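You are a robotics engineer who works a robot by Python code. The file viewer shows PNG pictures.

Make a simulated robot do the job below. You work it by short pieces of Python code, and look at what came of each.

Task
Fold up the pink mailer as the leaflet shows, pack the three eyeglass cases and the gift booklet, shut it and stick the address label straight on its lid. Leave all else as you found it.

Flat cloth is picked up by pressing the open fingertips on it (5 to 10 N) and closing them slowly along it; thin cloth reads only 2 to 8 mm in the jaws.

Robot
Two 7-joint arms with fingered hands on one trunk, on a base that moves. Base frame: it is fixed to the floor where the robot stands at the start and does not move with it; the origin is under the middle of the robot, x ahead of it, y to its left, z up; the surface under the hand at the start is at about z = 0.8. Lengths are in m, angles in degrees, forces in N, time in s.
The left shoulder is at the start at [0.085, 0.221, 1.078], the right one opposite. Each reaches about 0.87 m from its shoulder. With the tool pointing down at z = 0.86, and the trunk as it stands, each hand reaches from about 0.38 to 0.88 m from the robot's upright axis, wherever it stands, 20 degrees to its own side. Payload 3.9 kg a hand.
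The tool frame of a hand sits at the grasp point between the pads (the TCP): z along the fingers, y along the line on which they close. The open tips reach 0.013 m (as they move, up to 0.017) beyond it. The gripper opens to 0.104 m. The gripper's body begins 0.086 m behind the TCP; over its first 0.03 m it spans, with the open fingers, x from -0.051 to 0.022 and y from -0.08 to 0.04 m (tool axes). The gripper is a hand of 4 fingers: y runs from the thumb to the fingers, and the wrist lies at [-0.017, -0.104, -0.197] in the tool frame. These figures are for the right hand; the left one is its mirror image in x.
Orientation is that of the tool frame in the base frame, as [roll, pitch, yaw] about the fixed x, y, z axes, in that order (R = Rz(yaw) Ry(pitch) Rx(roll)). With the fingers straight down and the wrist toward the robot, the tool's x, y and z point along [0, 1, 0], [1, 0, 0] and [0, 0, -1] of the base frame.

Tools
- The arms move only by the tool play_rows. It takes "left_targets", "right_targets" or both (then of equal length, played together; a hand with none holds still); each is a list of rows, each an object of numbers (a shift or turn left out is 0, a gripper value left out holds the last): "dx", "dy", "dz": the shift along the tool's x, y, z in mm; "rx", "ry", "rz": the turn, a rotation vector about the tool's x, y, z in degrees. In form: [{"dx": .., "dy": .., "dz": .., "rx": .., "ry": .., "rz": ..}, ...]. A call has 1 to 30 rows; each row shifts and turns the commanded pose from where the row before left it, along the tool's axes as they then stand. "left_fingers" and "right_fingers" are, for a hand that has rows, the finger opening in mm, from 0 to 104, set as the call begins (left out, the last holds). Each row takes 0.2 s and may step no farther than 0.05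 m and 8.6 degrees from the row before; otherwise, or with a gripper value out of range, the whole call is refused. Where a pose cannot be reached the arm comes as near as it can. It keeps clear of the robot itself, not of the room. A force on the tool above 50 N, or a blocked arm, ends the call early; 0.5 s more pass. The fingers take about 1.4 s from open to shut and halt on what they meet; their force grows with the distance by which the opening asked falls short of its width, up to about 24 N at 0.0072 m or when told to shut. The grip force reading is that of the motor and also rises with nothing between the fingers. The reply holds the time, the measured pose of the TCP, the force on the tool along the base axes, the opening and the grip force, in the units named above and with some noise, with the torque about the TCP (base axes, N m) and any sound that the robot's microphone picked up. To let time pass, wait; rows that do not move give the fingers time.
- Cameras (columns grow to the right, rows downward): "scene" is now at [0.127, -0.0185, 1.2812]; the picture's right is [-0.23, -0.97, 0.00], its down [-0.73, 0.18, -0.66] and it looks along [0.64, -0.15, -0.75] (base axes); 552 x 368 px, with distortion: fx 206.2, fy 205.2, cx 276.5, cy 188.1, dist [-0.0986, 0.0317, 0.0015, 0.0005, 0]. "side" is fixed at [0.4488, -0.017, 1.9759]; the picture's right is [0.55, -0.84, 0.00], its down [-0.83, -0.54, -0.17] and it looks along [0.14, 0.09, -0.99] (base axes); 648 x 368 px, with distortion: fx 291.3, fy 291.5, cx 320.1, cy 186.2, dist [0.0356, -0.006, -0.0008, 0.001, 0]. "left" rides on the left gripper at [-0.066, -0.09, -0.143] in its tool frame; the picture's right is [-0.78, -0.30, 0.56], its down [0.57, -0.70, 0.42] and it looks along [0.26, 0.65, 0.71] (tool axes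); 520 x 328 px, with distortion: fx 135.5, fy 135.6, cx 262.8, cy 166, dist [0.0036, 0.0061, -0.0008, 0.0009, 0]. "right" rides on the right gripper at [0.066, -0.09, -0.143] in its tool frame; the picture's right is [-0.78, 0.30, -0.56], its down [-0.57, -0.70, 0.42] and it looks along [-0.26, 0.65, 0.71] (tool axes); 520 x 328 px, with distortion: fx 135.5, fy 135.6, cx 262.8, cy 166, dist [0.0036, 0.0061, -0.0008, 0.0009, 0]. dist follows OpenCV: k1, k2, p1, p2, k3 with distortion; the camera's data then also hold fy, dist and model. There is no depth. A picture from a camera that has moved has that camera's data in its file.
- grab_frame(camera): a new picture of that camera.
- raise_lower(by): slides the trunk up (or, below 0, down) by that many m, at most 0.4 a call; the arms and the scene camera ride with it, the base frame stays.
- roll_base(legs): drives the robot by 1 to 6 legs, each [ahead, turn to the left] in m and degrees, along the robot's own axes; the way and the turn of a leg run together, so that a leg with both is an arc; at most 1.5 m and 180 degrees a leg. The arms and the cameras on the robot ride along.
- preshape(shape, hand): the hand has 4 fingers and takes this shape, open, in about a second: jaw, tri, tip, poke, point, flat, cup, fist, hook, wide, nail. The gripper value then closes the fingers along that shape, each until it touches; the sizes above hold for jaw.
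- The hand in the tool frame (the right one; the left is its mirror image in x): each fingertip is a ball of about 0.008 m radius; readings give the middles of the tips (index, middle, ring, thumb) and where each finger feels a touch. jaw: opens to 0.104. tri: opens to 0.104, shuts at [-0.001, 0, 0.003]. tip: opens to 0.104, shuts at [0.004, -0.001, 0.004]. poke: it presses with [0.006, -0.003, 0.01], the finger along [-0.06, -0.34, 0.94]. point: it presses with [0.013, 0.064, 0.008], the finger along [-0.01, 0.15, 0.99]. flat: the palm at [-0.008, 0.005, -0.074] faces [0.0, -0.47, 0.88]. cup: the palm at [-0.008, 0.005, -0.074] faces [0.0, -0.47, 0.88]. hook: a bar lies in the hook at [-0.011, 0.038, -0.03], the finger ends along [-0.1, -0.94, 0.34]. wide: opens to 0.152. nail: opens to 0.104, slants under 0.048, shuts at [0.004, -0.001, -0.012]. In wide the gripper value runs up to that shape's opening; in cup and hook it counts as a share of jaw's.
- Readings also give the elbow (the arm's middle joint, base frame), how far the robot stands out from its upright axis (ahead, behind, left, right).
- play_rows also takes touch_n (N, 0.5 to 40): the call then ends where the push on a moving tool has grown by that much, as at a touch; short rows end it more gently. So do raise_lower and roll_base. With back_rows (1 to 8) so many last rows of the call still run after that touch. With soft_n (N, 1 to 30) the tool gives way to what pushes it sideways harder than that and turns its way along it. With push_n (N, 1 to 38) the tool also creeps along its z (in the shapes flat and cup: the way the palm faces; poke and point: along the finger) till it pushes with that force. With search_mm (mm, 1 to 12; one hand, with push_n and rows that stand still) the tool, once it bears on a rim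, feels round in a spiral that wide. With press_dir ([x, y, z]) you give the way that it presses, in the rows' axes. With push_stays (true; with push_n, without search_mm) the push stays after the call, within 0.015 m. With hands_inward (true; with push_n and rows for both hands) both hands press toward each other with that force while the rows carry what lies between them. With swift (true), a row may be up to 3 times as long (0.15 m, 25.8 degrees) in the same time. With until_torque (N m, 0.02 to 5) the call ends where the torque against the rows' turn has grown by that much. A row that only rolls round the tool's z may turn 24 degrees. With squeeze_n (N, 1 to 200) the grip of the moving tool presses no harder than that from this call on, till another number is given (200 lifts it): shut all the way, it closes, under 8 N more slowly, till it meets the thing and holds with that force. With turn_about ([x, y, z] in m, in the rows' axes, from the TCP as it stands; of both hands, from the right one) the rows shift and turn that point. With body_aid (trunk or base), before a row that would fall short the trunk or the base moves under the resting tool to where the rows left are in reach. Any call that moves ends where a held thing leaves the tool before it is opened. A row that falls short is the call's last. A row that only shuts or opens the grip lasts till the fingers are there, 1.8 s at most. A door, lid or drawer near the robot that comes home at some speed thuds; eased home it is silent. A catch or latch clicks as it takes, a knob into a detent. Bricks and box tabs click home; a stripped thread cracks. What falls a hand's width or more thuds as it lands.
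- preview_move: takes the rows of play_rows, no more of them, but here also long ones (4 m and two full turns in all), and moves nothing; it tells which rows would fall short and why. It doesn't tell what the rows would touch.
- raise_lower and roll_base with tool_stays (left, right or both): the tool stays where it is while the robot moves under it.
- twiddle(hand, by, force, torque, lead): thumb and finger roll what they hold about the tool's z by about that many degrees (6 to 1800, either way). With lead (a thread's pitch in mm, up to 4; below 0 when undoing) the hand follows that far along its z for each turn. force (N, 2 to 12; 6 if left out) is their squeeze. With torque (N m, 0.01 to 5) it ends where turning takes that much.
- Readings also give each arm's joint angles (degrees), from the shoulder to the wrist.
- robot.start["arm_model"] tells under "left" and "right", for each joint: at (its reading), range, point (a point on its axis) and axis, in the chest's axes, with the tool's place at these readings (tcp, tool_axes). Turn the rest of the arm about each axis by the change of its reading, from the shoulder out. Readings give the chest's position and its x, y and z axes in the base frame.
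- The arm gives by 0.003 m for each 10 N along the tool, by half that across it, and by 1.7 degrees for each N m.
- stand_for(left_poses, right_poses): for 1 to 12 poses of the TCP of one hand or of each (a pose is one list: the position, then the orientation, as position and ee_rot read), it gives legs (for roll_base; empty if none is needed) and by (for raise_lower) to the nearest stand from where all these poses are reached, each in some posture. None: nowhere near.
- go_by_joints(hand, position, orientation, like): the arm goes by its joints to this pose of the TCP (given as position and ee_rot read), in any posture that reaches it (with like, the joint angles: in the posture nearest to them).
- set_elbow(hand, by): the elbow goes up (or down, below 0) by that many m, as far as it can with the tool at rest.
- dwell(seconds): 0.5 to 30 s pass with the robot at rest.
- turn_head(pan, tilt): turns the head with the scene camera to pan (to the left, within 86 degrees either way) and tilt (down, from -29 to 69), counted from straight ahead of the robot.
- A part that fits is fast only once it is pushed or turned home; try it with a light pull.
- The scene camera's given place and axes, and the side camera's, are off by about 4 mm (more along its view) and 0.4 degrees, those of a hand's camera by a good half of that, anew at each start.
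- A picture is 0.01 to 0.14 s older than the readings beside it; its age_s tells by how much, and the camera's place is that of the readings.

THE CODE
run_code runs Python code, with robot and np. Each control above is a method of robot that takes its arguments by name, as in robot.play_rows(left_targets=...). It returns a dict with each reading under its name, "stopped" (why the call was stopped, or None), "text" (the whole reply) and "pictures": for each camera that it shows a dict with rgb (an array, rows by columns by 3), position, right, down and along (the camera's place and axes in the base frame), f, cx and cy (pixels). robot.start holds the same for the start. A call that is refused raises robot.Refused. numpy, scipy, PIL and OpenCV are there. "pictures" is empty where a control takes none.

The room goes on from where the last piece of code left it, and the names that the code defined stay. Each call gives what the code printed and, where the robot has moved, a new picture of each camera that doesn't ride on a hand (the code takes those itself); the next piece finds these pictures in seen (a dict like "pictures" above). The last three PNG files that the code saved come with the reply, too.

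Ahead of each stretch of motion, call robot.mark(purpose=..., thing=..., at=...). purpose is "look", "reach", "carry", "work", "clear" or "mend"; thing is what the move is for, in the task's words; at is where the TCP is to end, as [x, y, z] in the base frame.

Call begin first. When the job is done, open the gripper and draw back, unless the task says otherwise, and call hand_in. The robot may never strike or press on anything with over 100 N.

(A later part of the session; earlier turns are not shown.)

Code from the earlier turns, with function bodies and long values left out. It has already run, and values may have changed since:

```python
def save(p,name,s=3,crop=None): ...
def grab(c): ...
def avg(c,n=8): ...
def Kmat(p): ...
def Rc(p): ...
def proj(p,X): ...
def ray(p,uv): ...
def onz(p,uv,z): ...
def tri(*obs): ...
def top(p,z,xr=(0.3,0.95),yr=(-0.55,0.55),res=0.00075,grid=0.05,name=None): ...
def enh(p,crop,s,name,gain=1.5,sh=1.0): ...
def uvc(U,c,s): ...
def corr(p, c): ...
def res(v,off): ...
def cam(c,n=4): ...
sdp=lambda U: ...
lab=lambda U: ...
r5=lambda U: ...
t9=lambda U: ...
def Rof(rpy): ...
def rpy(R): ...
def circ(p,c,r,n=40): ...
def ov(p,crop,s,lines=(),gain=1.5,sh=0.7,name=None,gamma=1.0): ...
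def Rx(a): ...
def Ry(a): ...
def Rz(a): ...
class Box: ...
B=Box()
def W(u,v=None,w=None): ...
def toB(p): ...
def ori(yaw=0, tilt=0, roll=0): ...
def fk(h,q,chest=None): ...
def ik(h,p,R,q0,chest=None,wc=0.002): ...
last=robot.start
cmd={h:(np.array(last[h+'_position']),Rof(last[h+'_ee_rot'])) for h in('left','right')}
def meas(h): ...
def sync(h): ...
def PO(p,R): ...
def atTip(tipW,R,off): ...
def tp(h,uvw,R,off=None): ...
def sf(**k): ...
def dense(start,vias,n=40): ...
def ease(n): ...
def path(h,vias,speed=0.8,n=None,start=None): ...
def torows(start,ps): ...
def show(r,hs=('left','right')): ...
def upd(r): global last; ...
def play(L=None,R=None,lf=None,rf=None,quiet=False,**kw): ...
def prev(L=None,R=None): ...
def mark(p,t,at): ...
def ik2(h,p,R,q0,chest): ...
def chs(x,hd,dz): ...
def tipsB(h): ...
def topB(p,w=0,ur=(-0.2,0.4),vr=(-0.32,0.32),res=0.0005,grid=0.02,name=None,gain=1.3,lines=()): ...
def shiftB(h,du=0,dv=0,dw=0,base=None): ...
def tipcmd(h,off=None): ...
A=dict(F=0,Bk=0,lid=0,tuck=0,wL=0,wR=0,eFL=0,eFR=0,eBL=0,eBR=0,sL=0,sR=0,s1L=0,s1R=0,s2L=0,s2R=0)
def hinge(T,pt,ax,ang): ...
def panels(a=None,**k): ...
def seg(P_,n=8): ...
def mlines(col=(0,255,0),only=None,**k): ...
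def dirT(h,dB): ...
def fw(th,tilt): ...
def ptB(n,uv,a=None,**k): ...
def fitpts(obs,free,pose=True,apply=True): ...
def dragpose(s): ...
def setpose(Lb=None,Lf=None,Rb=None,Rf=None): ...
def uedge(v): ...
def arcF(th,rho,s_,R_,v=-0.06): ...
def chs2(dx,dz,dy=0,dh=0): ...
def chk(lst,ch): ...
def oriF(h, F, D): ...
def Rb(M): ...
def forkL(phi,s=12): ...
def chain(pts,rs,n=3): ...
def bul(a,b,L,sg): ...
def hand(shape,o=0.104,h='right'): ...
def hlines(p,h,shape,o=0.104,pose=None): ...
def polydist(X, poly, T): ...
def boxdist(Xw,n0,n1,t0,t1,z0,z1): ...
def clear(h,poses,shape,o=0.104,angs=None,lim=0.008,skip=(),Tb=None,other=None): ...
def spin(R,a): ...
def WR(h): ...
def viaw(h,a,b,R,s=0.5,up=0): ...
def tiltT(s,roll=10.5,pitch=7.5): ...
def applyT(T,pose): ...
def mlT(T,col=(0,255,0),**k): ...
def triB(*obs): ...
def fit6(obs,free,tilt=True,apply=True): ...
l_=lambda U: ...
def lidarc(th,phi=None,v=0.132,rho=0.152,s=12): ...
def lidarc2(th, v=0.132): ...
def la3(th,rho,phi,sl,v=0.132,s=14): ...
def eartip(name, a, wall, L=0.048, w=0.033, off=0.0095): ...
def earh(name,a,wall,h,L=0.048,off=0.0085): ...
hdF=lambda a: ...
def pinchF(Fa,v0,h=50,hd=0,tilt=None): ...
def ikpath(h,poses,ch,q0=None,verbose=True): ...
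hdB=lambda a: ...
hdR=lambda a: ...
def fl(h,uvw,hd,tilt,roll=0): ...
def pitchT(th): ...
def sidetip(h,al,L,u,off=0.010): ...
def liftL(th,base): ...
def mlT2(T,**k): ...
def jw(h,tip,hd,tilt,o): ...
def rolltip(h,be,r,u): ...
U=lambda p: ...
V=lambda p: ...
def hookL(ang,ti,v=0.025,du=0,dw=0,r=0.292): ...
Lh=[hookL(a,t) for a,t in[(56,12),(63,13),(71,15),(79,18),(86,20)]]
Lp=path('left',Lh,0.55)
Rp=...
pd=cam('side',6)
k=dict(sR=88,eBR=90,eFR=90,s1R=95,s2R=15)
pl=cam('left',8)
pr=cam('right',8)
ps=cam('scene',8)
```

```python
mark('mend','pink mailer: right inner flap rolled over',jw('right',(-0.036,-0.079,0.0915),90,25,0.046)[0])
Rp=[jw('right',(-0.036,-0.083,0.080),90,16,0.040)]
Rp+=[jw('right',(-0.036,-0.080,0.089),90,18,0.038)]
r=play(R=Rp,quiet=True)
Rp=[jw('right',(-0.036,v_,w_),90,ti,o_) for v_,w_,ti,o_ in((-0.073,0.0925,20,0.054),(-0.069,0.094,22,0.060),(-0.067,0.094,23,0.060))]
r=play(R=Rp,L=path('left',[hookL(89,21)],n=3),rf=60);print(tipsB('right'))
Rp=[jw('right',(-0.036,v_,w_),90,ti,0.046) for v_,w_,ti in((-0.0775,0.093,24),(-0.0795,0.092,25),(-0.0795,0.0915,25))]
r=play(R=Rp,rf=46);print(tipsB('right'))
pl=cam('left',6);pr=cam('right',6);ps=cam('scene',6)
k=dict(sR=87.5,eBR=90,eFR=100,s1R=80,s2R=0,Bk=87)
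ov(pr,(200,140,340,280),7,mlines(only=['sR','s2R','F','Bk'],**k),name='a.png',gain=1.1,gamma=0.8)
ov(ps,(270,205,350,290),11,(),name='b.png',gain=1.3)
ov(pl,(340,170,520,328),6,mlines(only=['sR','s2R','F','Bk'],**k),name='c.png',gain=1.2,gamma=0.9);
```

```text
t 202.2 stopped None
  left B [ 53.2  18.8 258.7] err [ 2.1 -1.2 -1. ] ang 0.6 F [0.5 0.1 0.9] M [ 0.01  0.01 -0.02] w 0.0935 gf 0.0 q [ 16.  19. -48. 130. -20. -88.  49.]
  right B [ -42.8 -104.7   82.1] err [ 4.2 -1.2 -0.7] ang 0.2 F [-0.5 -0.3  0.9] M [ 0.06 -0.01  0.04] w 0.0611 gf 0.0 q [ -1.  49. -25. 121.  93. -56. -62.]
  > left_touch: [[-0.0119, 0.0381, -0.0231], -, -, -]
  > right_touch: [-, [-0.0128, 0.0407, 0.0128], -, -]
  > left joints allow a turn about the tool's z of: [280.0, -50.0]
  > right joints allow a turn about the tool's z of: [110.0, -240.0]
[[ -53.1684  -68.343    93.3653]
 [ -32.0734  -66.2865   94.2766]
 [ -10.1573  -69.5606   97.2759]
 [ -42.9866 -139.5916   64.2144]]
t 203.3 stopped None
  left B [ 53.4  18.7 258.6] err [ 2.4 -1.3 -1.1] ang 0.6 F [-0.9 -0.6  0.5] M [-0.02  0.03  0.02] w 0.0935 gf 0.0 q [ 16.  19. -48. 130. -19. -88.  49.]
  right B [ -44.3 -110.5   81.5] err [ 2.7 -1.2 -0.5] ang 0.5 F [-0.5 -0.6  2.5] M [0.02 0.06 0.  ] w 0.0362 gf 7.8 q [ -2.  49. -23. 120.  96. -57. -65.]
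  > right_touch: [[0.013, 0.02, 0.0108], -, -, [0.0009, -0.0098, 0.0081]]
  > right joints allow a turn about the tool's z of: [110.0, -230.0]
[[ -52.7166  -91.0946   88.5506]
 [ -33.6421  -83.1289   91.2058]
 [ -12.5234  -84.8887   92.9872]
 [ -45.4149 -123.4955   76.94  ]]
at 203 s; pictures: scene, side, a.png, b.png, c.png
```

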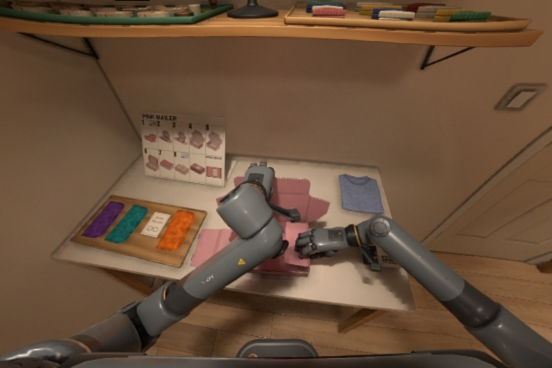

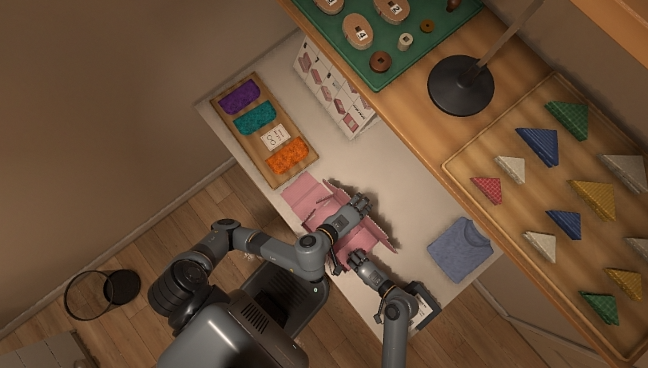

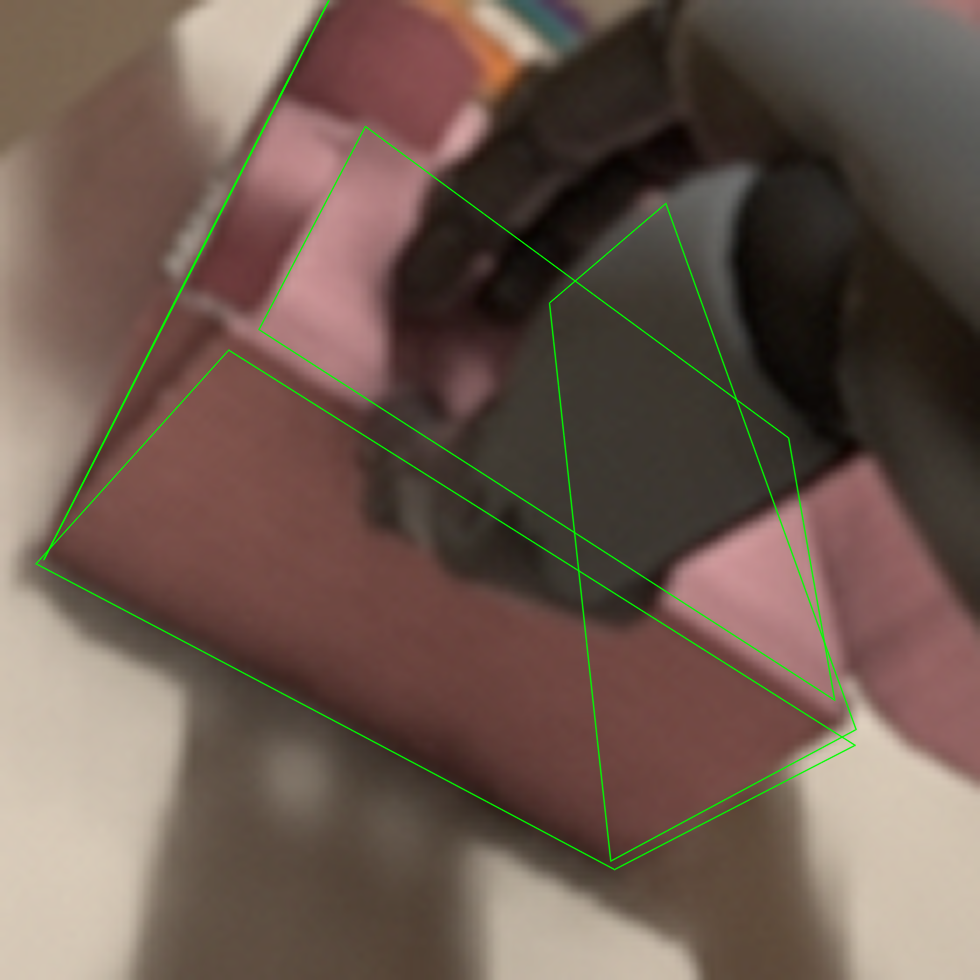

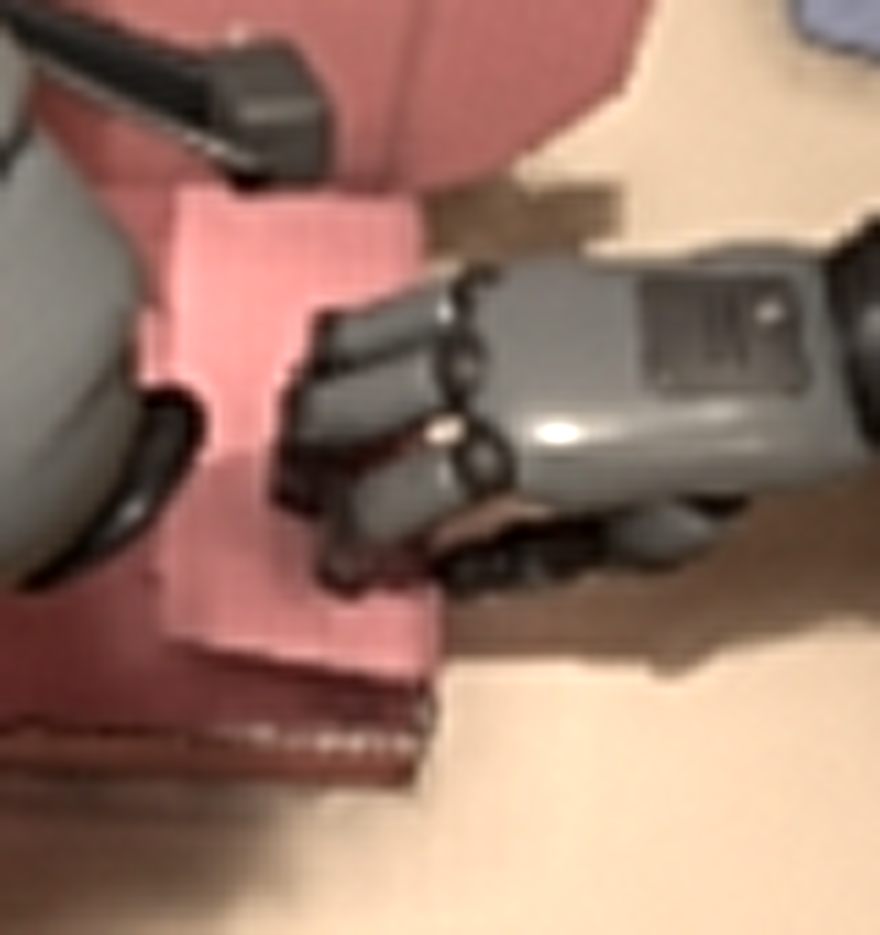

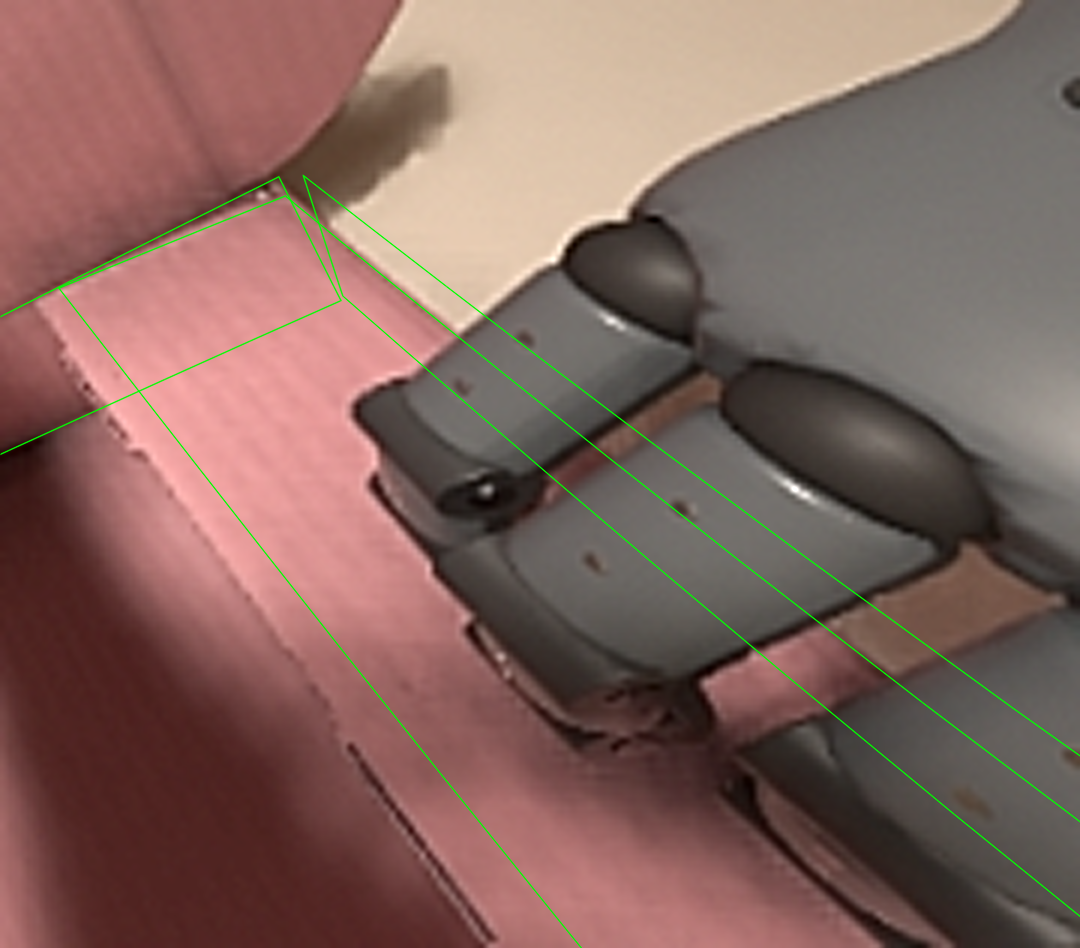

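```python
pd=cam('side',8)
topB(pd,0,(-0.12,0.12),(-0.2,0.3),0.0005,name='a.png')
pr2=cam('right',8);pl2=cam('left',8)
ov(pr2,(190,130,340,280),7,(),name='b.png',gain=1.1,gamma=0.8)
ov(pl2,(200,150,460,328),4.2,mlines(**k),name='c.png',gain=1.2,gamma=0.9);print(last['right_fingertips'])
```

```text
[[0.0084, 0.0206, 0.0018], [-0.0107, 0.0289, 0.0026], [-0.0318, 0.028, 0.0001], [0.0012, -0.0137, -0.0013]]
at 203 s; pictures: a.png, b.png, c.png
```

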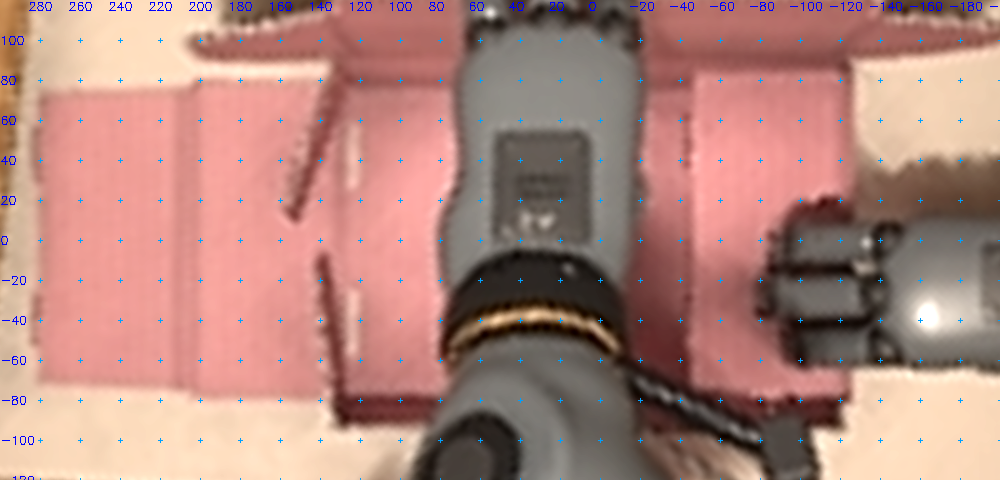

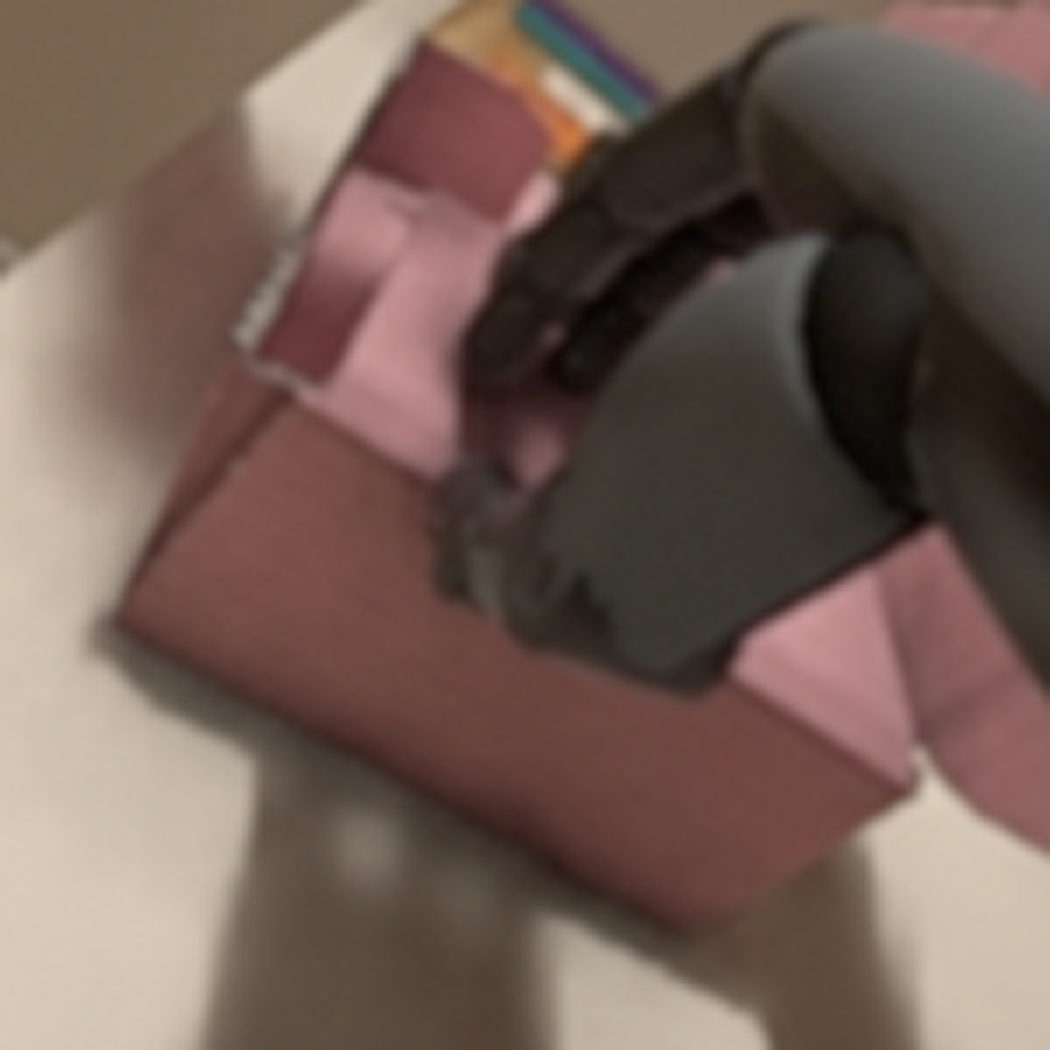

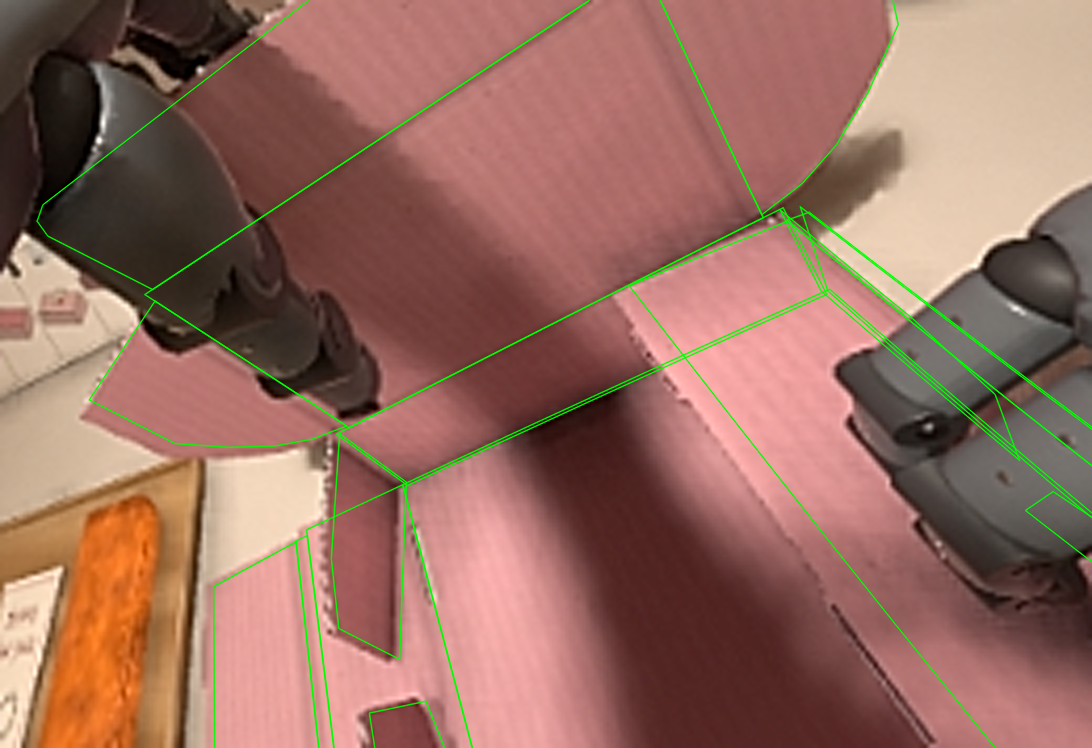

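```python
setpose((42.5,123.3),(-41.5,123.4))
V=lambda p:uvc(p,(190,130),7);U=lambda p:uvc(p,(200,150),4.2)
A.update(sR=90,s1R=75,s2R=0,Bk=87,F=80)
obs=[(pr2,'sR',(-79,-122.5,-2),V((118,622))),(pr2,'sR',(79,-122.5,-2),V((690,938))),(pr2,'sR',(79,-195,-2),V((915,788))),(pr2,'sR',(-79,-195,-2),V((297,397))),(pr2,'F',(-151.5,-120,-2),V((238,345))),
(pr2,'s2R',(-72.5,-273,-2),V((424,208))),(pl2,'s2R',(72.5,-273,-2),U((612,297))),(pl2,'sR',(79,-195,-2),U((792,222))),(pl2,'Bk',(151.5,-120,-1),U((772,213))),(pl2,'Bk',(151.5,120,-1),U((328,436))),(pl2,'base',(79,120,0),U((399,487)))]
x=fitpts(obs,['sR','s1R','F','Bk'],apply=False)
print(tipsB('right'),toB(meas('right')[0]))
```

```text
shift [0.3613 6.8501] -0.06820922910231314 now [ 0.5122 -0.0718  0.803 ] -13.555226308002936 n 0.5099881389500847 t 0.0858521463393821
du,dv,dyaw [-0.1  -2.32 -0.17] {'sR': np.float64(89.9), 's1R': np.float64(83.9), 'F': np.float64(79.4), 'Bk': np.float64(87.7)} res [-1.1 -0.1 -1.1 -1.3  0.   0.3  1.2  0.1 -0.1  0.3 -0.1 -1.1  1.   0.9 -1.1 -2.1  0.3 -0.1  0.3 -0.2  0.1 -0.7]
[[ -52.9612  -98.0078   88.5506]
 [ -33.8962  -90.0194   91.2058]
 [ -12.7754  -91.7541   92.9872]
 [ -45.621  -130.4      76.94  ]] [-0.0445 -0.1174  0.0815]
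at 203 s; pictures: none, as the robot has not moved
```

```python
B.c=W(0,-0.0015,0);A.update(Bk=87.5,F=79.5)
Rp=[jw('right',(-0.037,v_,w_),90,ti,0.052) for v_,w_,ti in((-0.082,0.091,24),(-0.076,0.089,22.5),(-0.0725,0.087,21.5),(-0.0735,0.0855,21),(-0.078,0.085,21),(-0.082,0.0845,21),(-0.083,0.0845,21))]
mark('mend','pink mailer: right inner flap rolled over',Rp[-1][0])
r=play(R=Rp,rf=52);print(tipsB('right'))
pd=cam('side',6);pr2=cam('right',6);pl2=cam('left',6)
k=dict(sR=86.5,s1R=87,s2R=0)
topB(pd,0,(-0.12,0.12),(-0.2,0.3),0.0005,name='a.png')
ov(pr2,(190,130,340,280),7,mlines(only=['sR','s2R','F','Bk'],**k),name='b.png',gain=1.1,gamma=0.8)
ov(pl2,(200,150,460,328),4.2,mlines(only=['sR','s2R','F','Bk'],**k),name='c.png',gain=1.2,gamma=0.9);
```

```text
t 205.2 stopped None
  left B [ 52.9  13.9 258.7] err [ 2.2 -0.8 -1. ] ang 0.6 F [0.5 0.3 0.3] M [-0.01 -0.    0.02] w 0.0931 gf 0.1 q [ 16.  19. -48. 130. -19. -88.  49.]
  right B [ -43.6 -115.2   76.5] err [4.4 1.  0.5] ang 0.2 F [0.5 2.2 1.8] M [ 0.11 -0.03  0.01] w 0.0529 gf 0.0 q [ -1.  50. -26. 122.  91. -56. -61.]
  > left_touch: [[-0.0122, 0.0352, -0.0234], -, -, -]
  > right_touch: [-, [-0.0111, 0.035, 0.0127], -, -]
  > right joints allow a turn about the tool's z of: [110.0, -230.0]
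[[ -53.6141  -81.4312   85.0129]
 [ -33.0184  -79.8094   85.3968]
 [ -11.9087  -83.3856   88.1841]
 [ -43.3375 -146.6078   61.5054]]
at 205 s; pictures: scene, side, a.png, b.png, c.png
```

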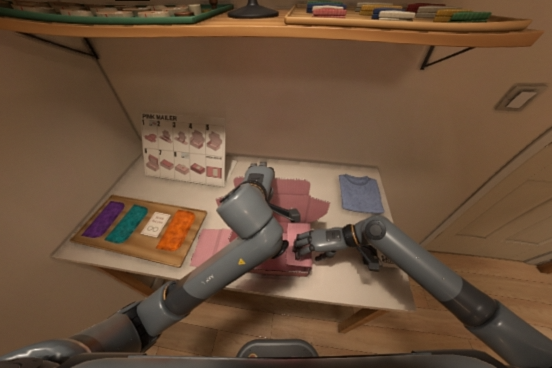

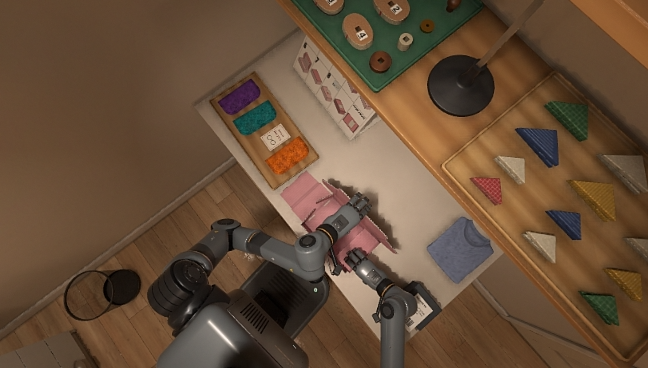

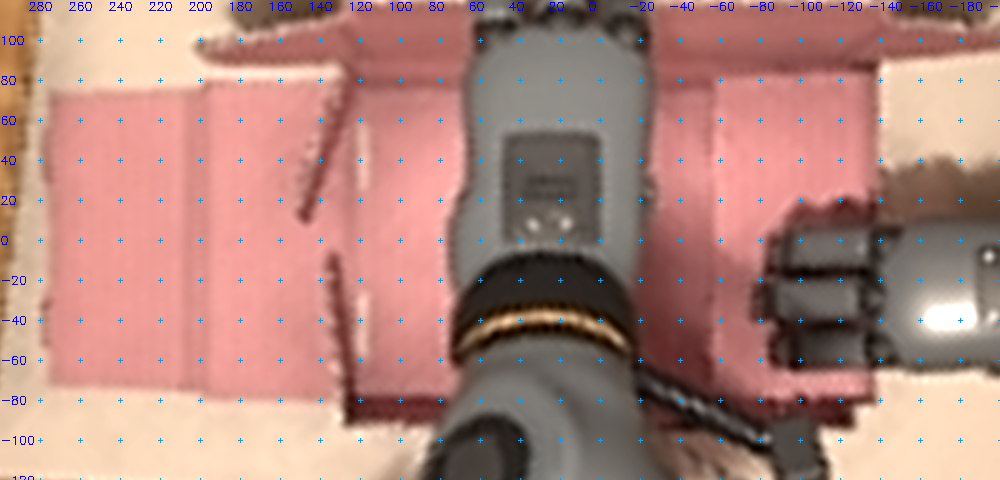

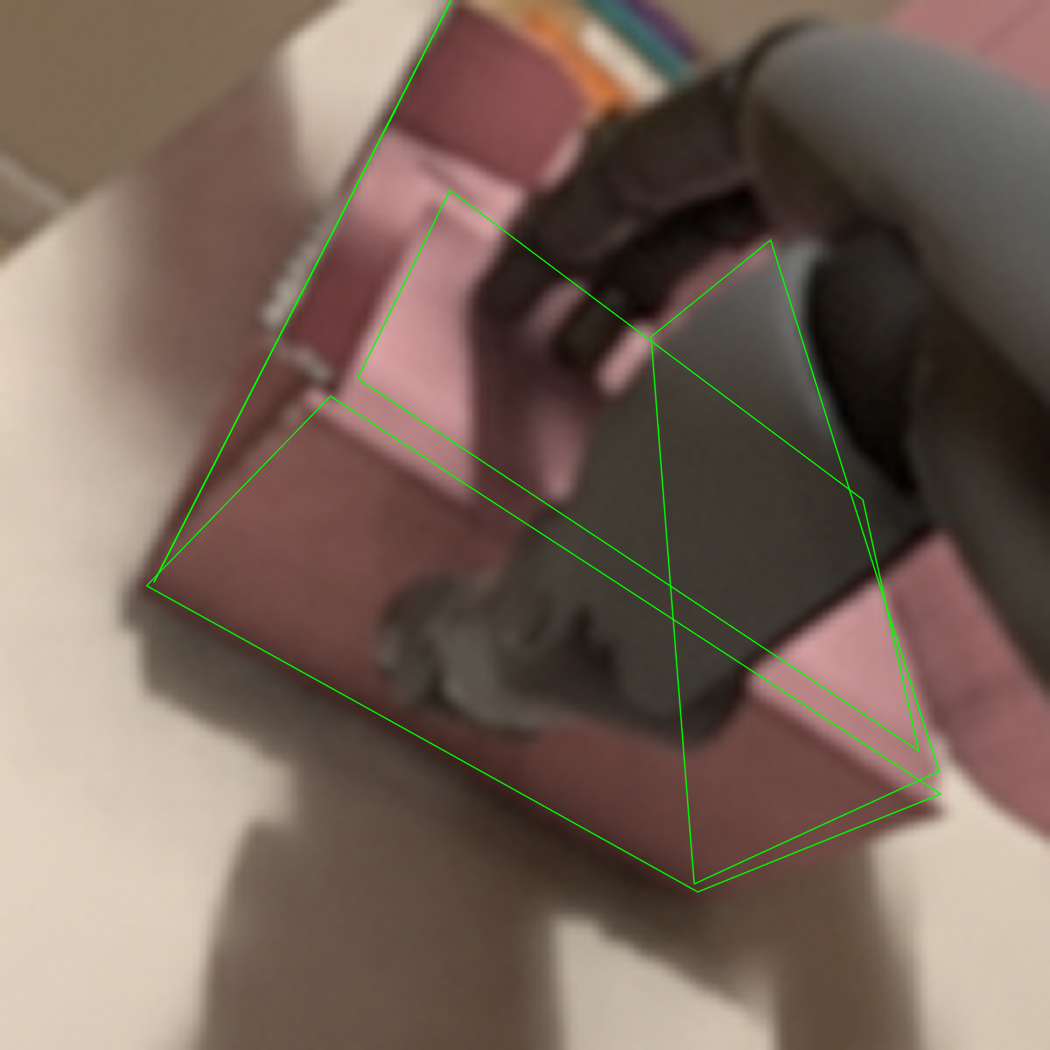

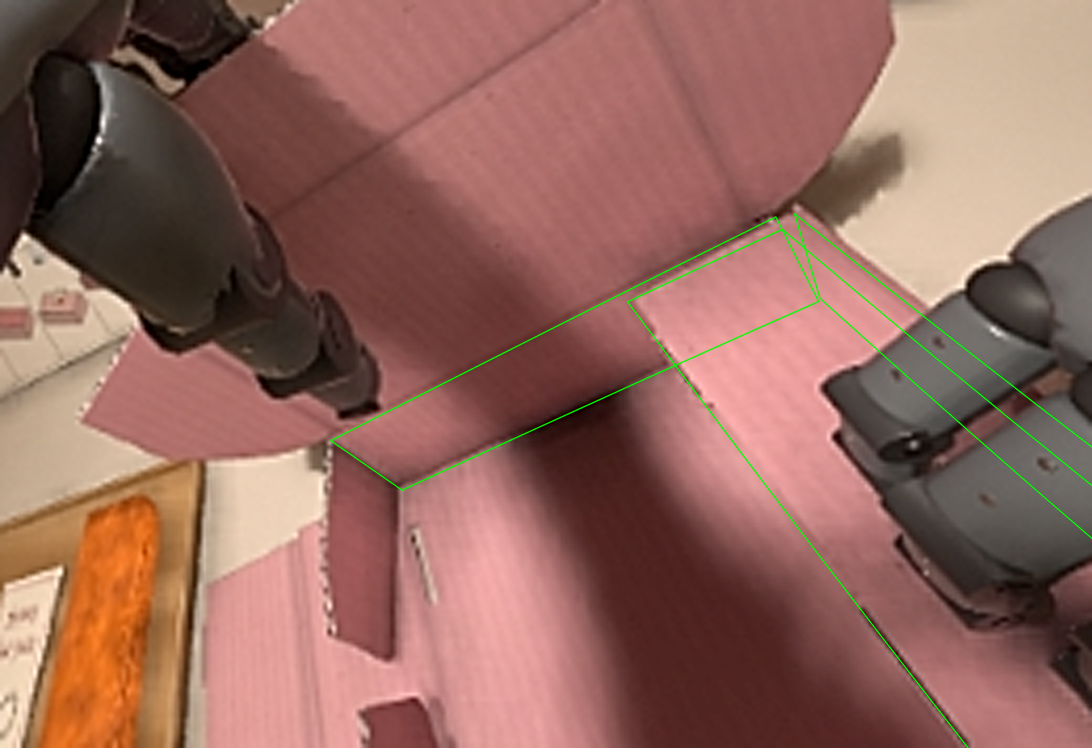

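```python
Rp=[jw('right',(-0.037,v_,w_),90,ti,0.052) for v_,w_,ti in((-0.0805,0.0815,20.5),(-0.078,0.0765,19),(-0.0772,0.071,16.5),(-0.0775,0.065,14),(-0.079,0.060,11.5),(-0.0805,0.0555,9))]
mark('work','pink mailer: right inner flap rolled over',Rp[-1][0])
r=play(R=Rp,touch_n=13);print(tipsB('right'))
pd=cam('side',6);pr2=cam('right',6);pl2=cam('left',6);ps=cam('scene',6)
k=dict(sR=88.5,s1R=92,s2R=35)
ov(ps,(270,205,350,290),11,mlines(only=['sR','s2R','F','Bk'],**k),name='a.png',gain=1.3)
ov(pr2,(190,130,340,280),7,mlines(only=['sR','s2R','F','Bk'],**k),name='b.png',gain=1.1,gamma=0.8)
ov(pl2,(200,150,460,328),4.2,mlines(only=['sR','s2R','F','Bk'],**k),name='c.png',gain=1.2,gamma=0.9);
```

```text
t 206.9 stopped None
  left B [ 52.1  15.5 258.6] err [ 1.4  0.8 -1.1] ang 0.6 F [-0.   0.2  0.5] M [ 0.02 -0.03  0.  ] w 0.0922 gf 0.0 q [ 16.  19. -48. 130. -19. -88.  49.]
  right B [ -44.3 -116.    54.1] err [ 3.7 -1.3 -0. ] ang 0.2 F [0.6 0.8 2.5] M [ 0.14 -0.04 -0.01] w 0.0516 gf 0.0 q [  4.  50. -34. 123.  74. -57. -48.]
  > right_touch: [-, [-0.0091, 0.0305, 0.0125], -, -]
  > right joints allow a turn about the tool's z of: [110.0, -240.0]
[[ -54.1372  -81.1381   55.4285]
 [ -32.8368  -81.716    55.2115]
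 [ -12.4509  -82.5396   59.1034]
 [ -44.0575 -149.7961   45.9069]]
at 207 s; pictures: scene, side, a.png, b.png, c.png
```

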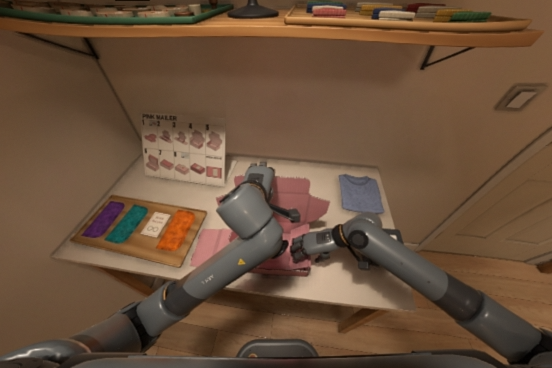

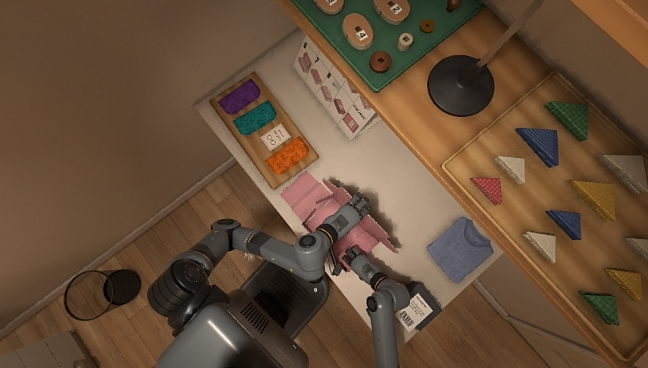

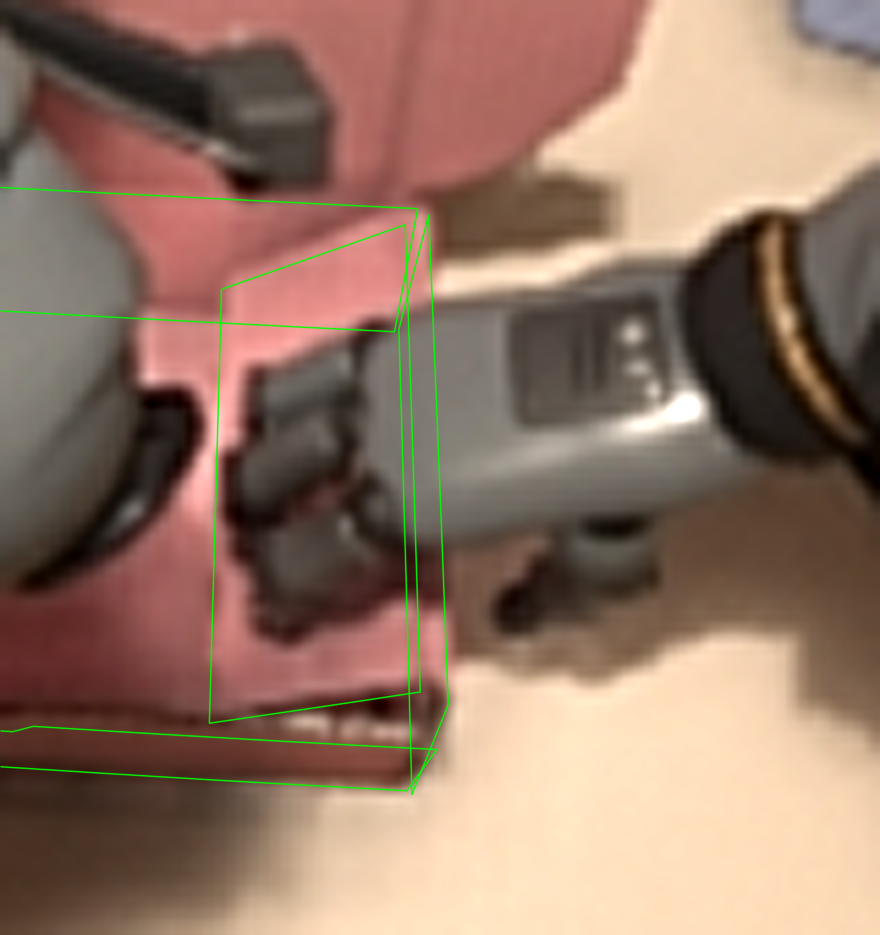

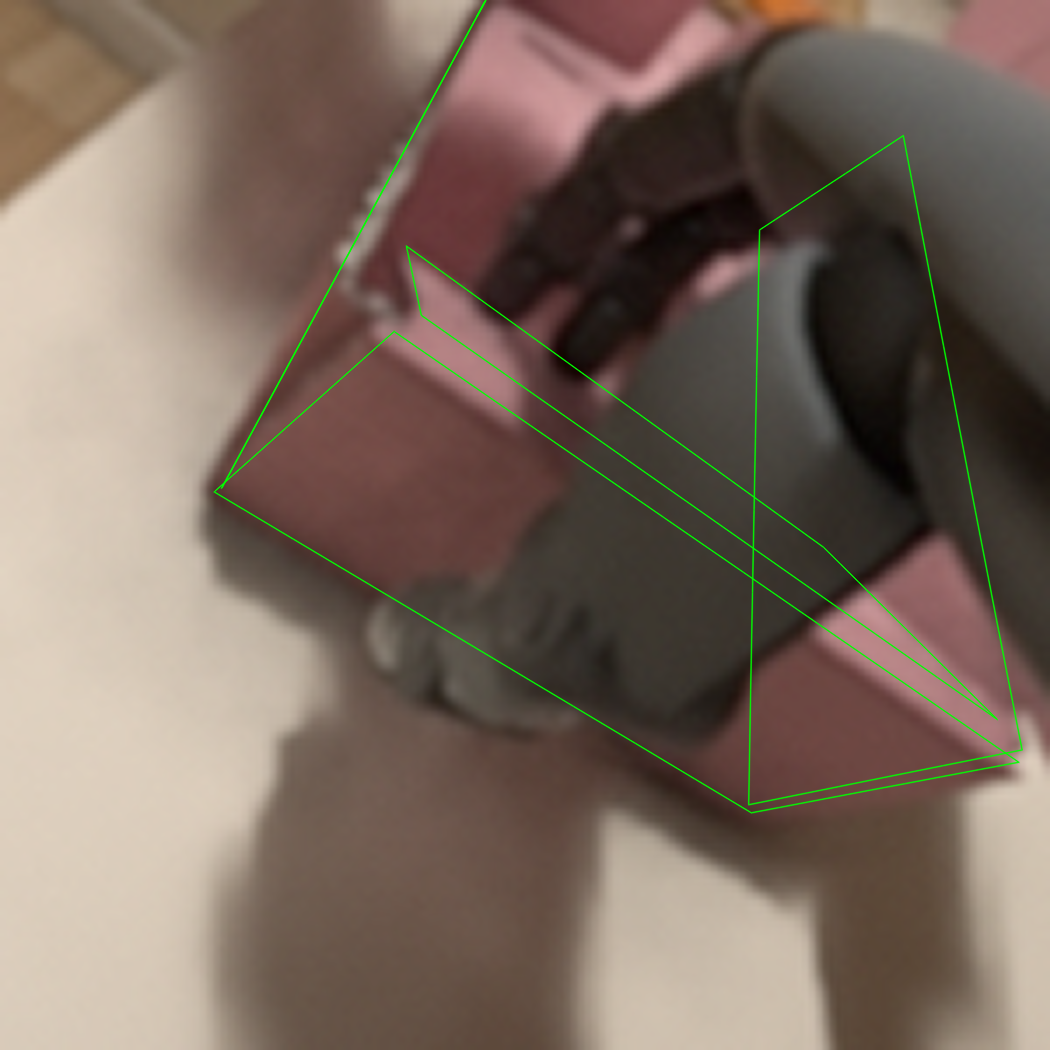

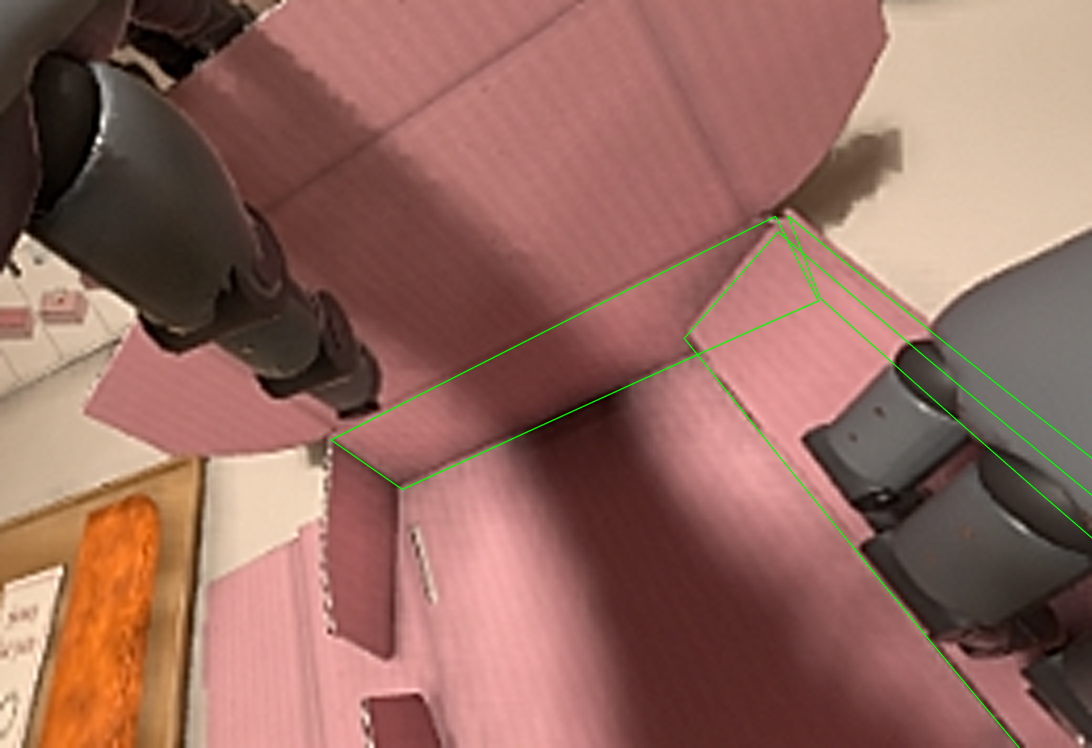

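```python
PK=(W(-0.036,-0.1175,0.036),ori(90,1))
Rp=path('right',[PK],n=4)
mark('work','pink mailer: right tabs into the slots',PK[0])
r=play(R=Rp);print(tipsB('right'))
if not r['stopped'] and np.linalg.norm(last['right_force'])<12:
    r=play(R=[cmd['right']]*5,rf=0);print(tipsB('right'))
pd=cam('side',6);pr2=cam('right',6);pl2=cam('left',6);ps=cam('scene',6)
k=dict(sR=90,s1R=90,s2R=92)
ov(ps,(270,205,350,290),11,(),name='a.png',gain=1.3)
ov(pr2,(190,130,360,280),6,mlines(only=['sR','s2R','F','Bk'],**k),name='b.png',gain=1.1,gamma=0.8)
ov(pl2,(260,150,460,328),5,mlines(only=['sR','s2R','F','Bk'],**k),name='c.png',gain=1.2,gamma=0.9);
```

```text
t 208.8 stopped None
  left B [ 52.3  15.4 258.5] err [ 1.7  0.7 -1.2] ang 0.7 F [-0.7 -0.7  0.6] M [ 0.    0.03 -0.01] w 0.0922 gf 0.1 q [ 16.  19. -48. 130. -19. -88.  49.]
  right B [ -33.8 -119.6   34.8] err [ 2.2 -2.1 -1.2] ang 0.1 F [0.4 1.5 1.8] M [ 0.08 -0.04  0.01] w 0.0525 gf 0.1 q [  9.  48. -40. 120.  66. -61. -42.]
  > left_touch: [[-0.0129, 0.0419, -0.021], -, -, -]
  > right_touch: [-, [-0.0102, 0.0313, 0.0111], -, -]
  > right joints allow a turn about the tool's z of: [120.0, -120.0]
[[ -43.7398  -84.9576   31.2872]
 [ -22.4389  -85.5335   31.1139]
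 [  -2.0454  -85.7818   35.0455]
 [ -33.5731 -154.2599   31.3952]]
t 211.2 stopped None
  left B [ 52.4  15.5 258.5] err [ 1.8  0.8 -1.2] ang 0.7 F [ 0.  -0.6  0.7] M [-0.01 -0.04  0.  ] w 0.0922 gf 0.1 q [ 16.  19. -48. 130. -19. -88.  49.]
  right B [ -33.  -117.6   36.6] err [ 3.  -0.1  0.6] ang 0.1 F [-1.1 -0.1 -0.5] M [-0.01  0.01 -0.04] w 0.0239 gf 21.8 q [  9.  48. -40. 120.  66. -61. -41.]
  > left_mean force: [0.42, 0.0, 0.28]
  > left_touch: [[-0.0133, 0.041, -0.0237], -, -, -]
  > right_mean force: [-0.31, -0.35, 0.29]
  > right_touch: [[0.0076, 0.013, 0.0051], [-0.0122, 0.014, 0.0052], [-0.0318, 0.015, 0.0006], [0.0002, -0.01, 0.0016]]
  > right joints allow a turn about the tool's z of: [120.0, -120.0]
[[ -40.588   -99.5237   33.9831]
 [ -21.49    -97.4119   34.416 ]
 [  -2.2912  -96.1407   37.4361]
 [ -32.6548 -133.9323   34.7426]]
at 212 s; pictures: scene, side, a.png, b.png, c.png
```

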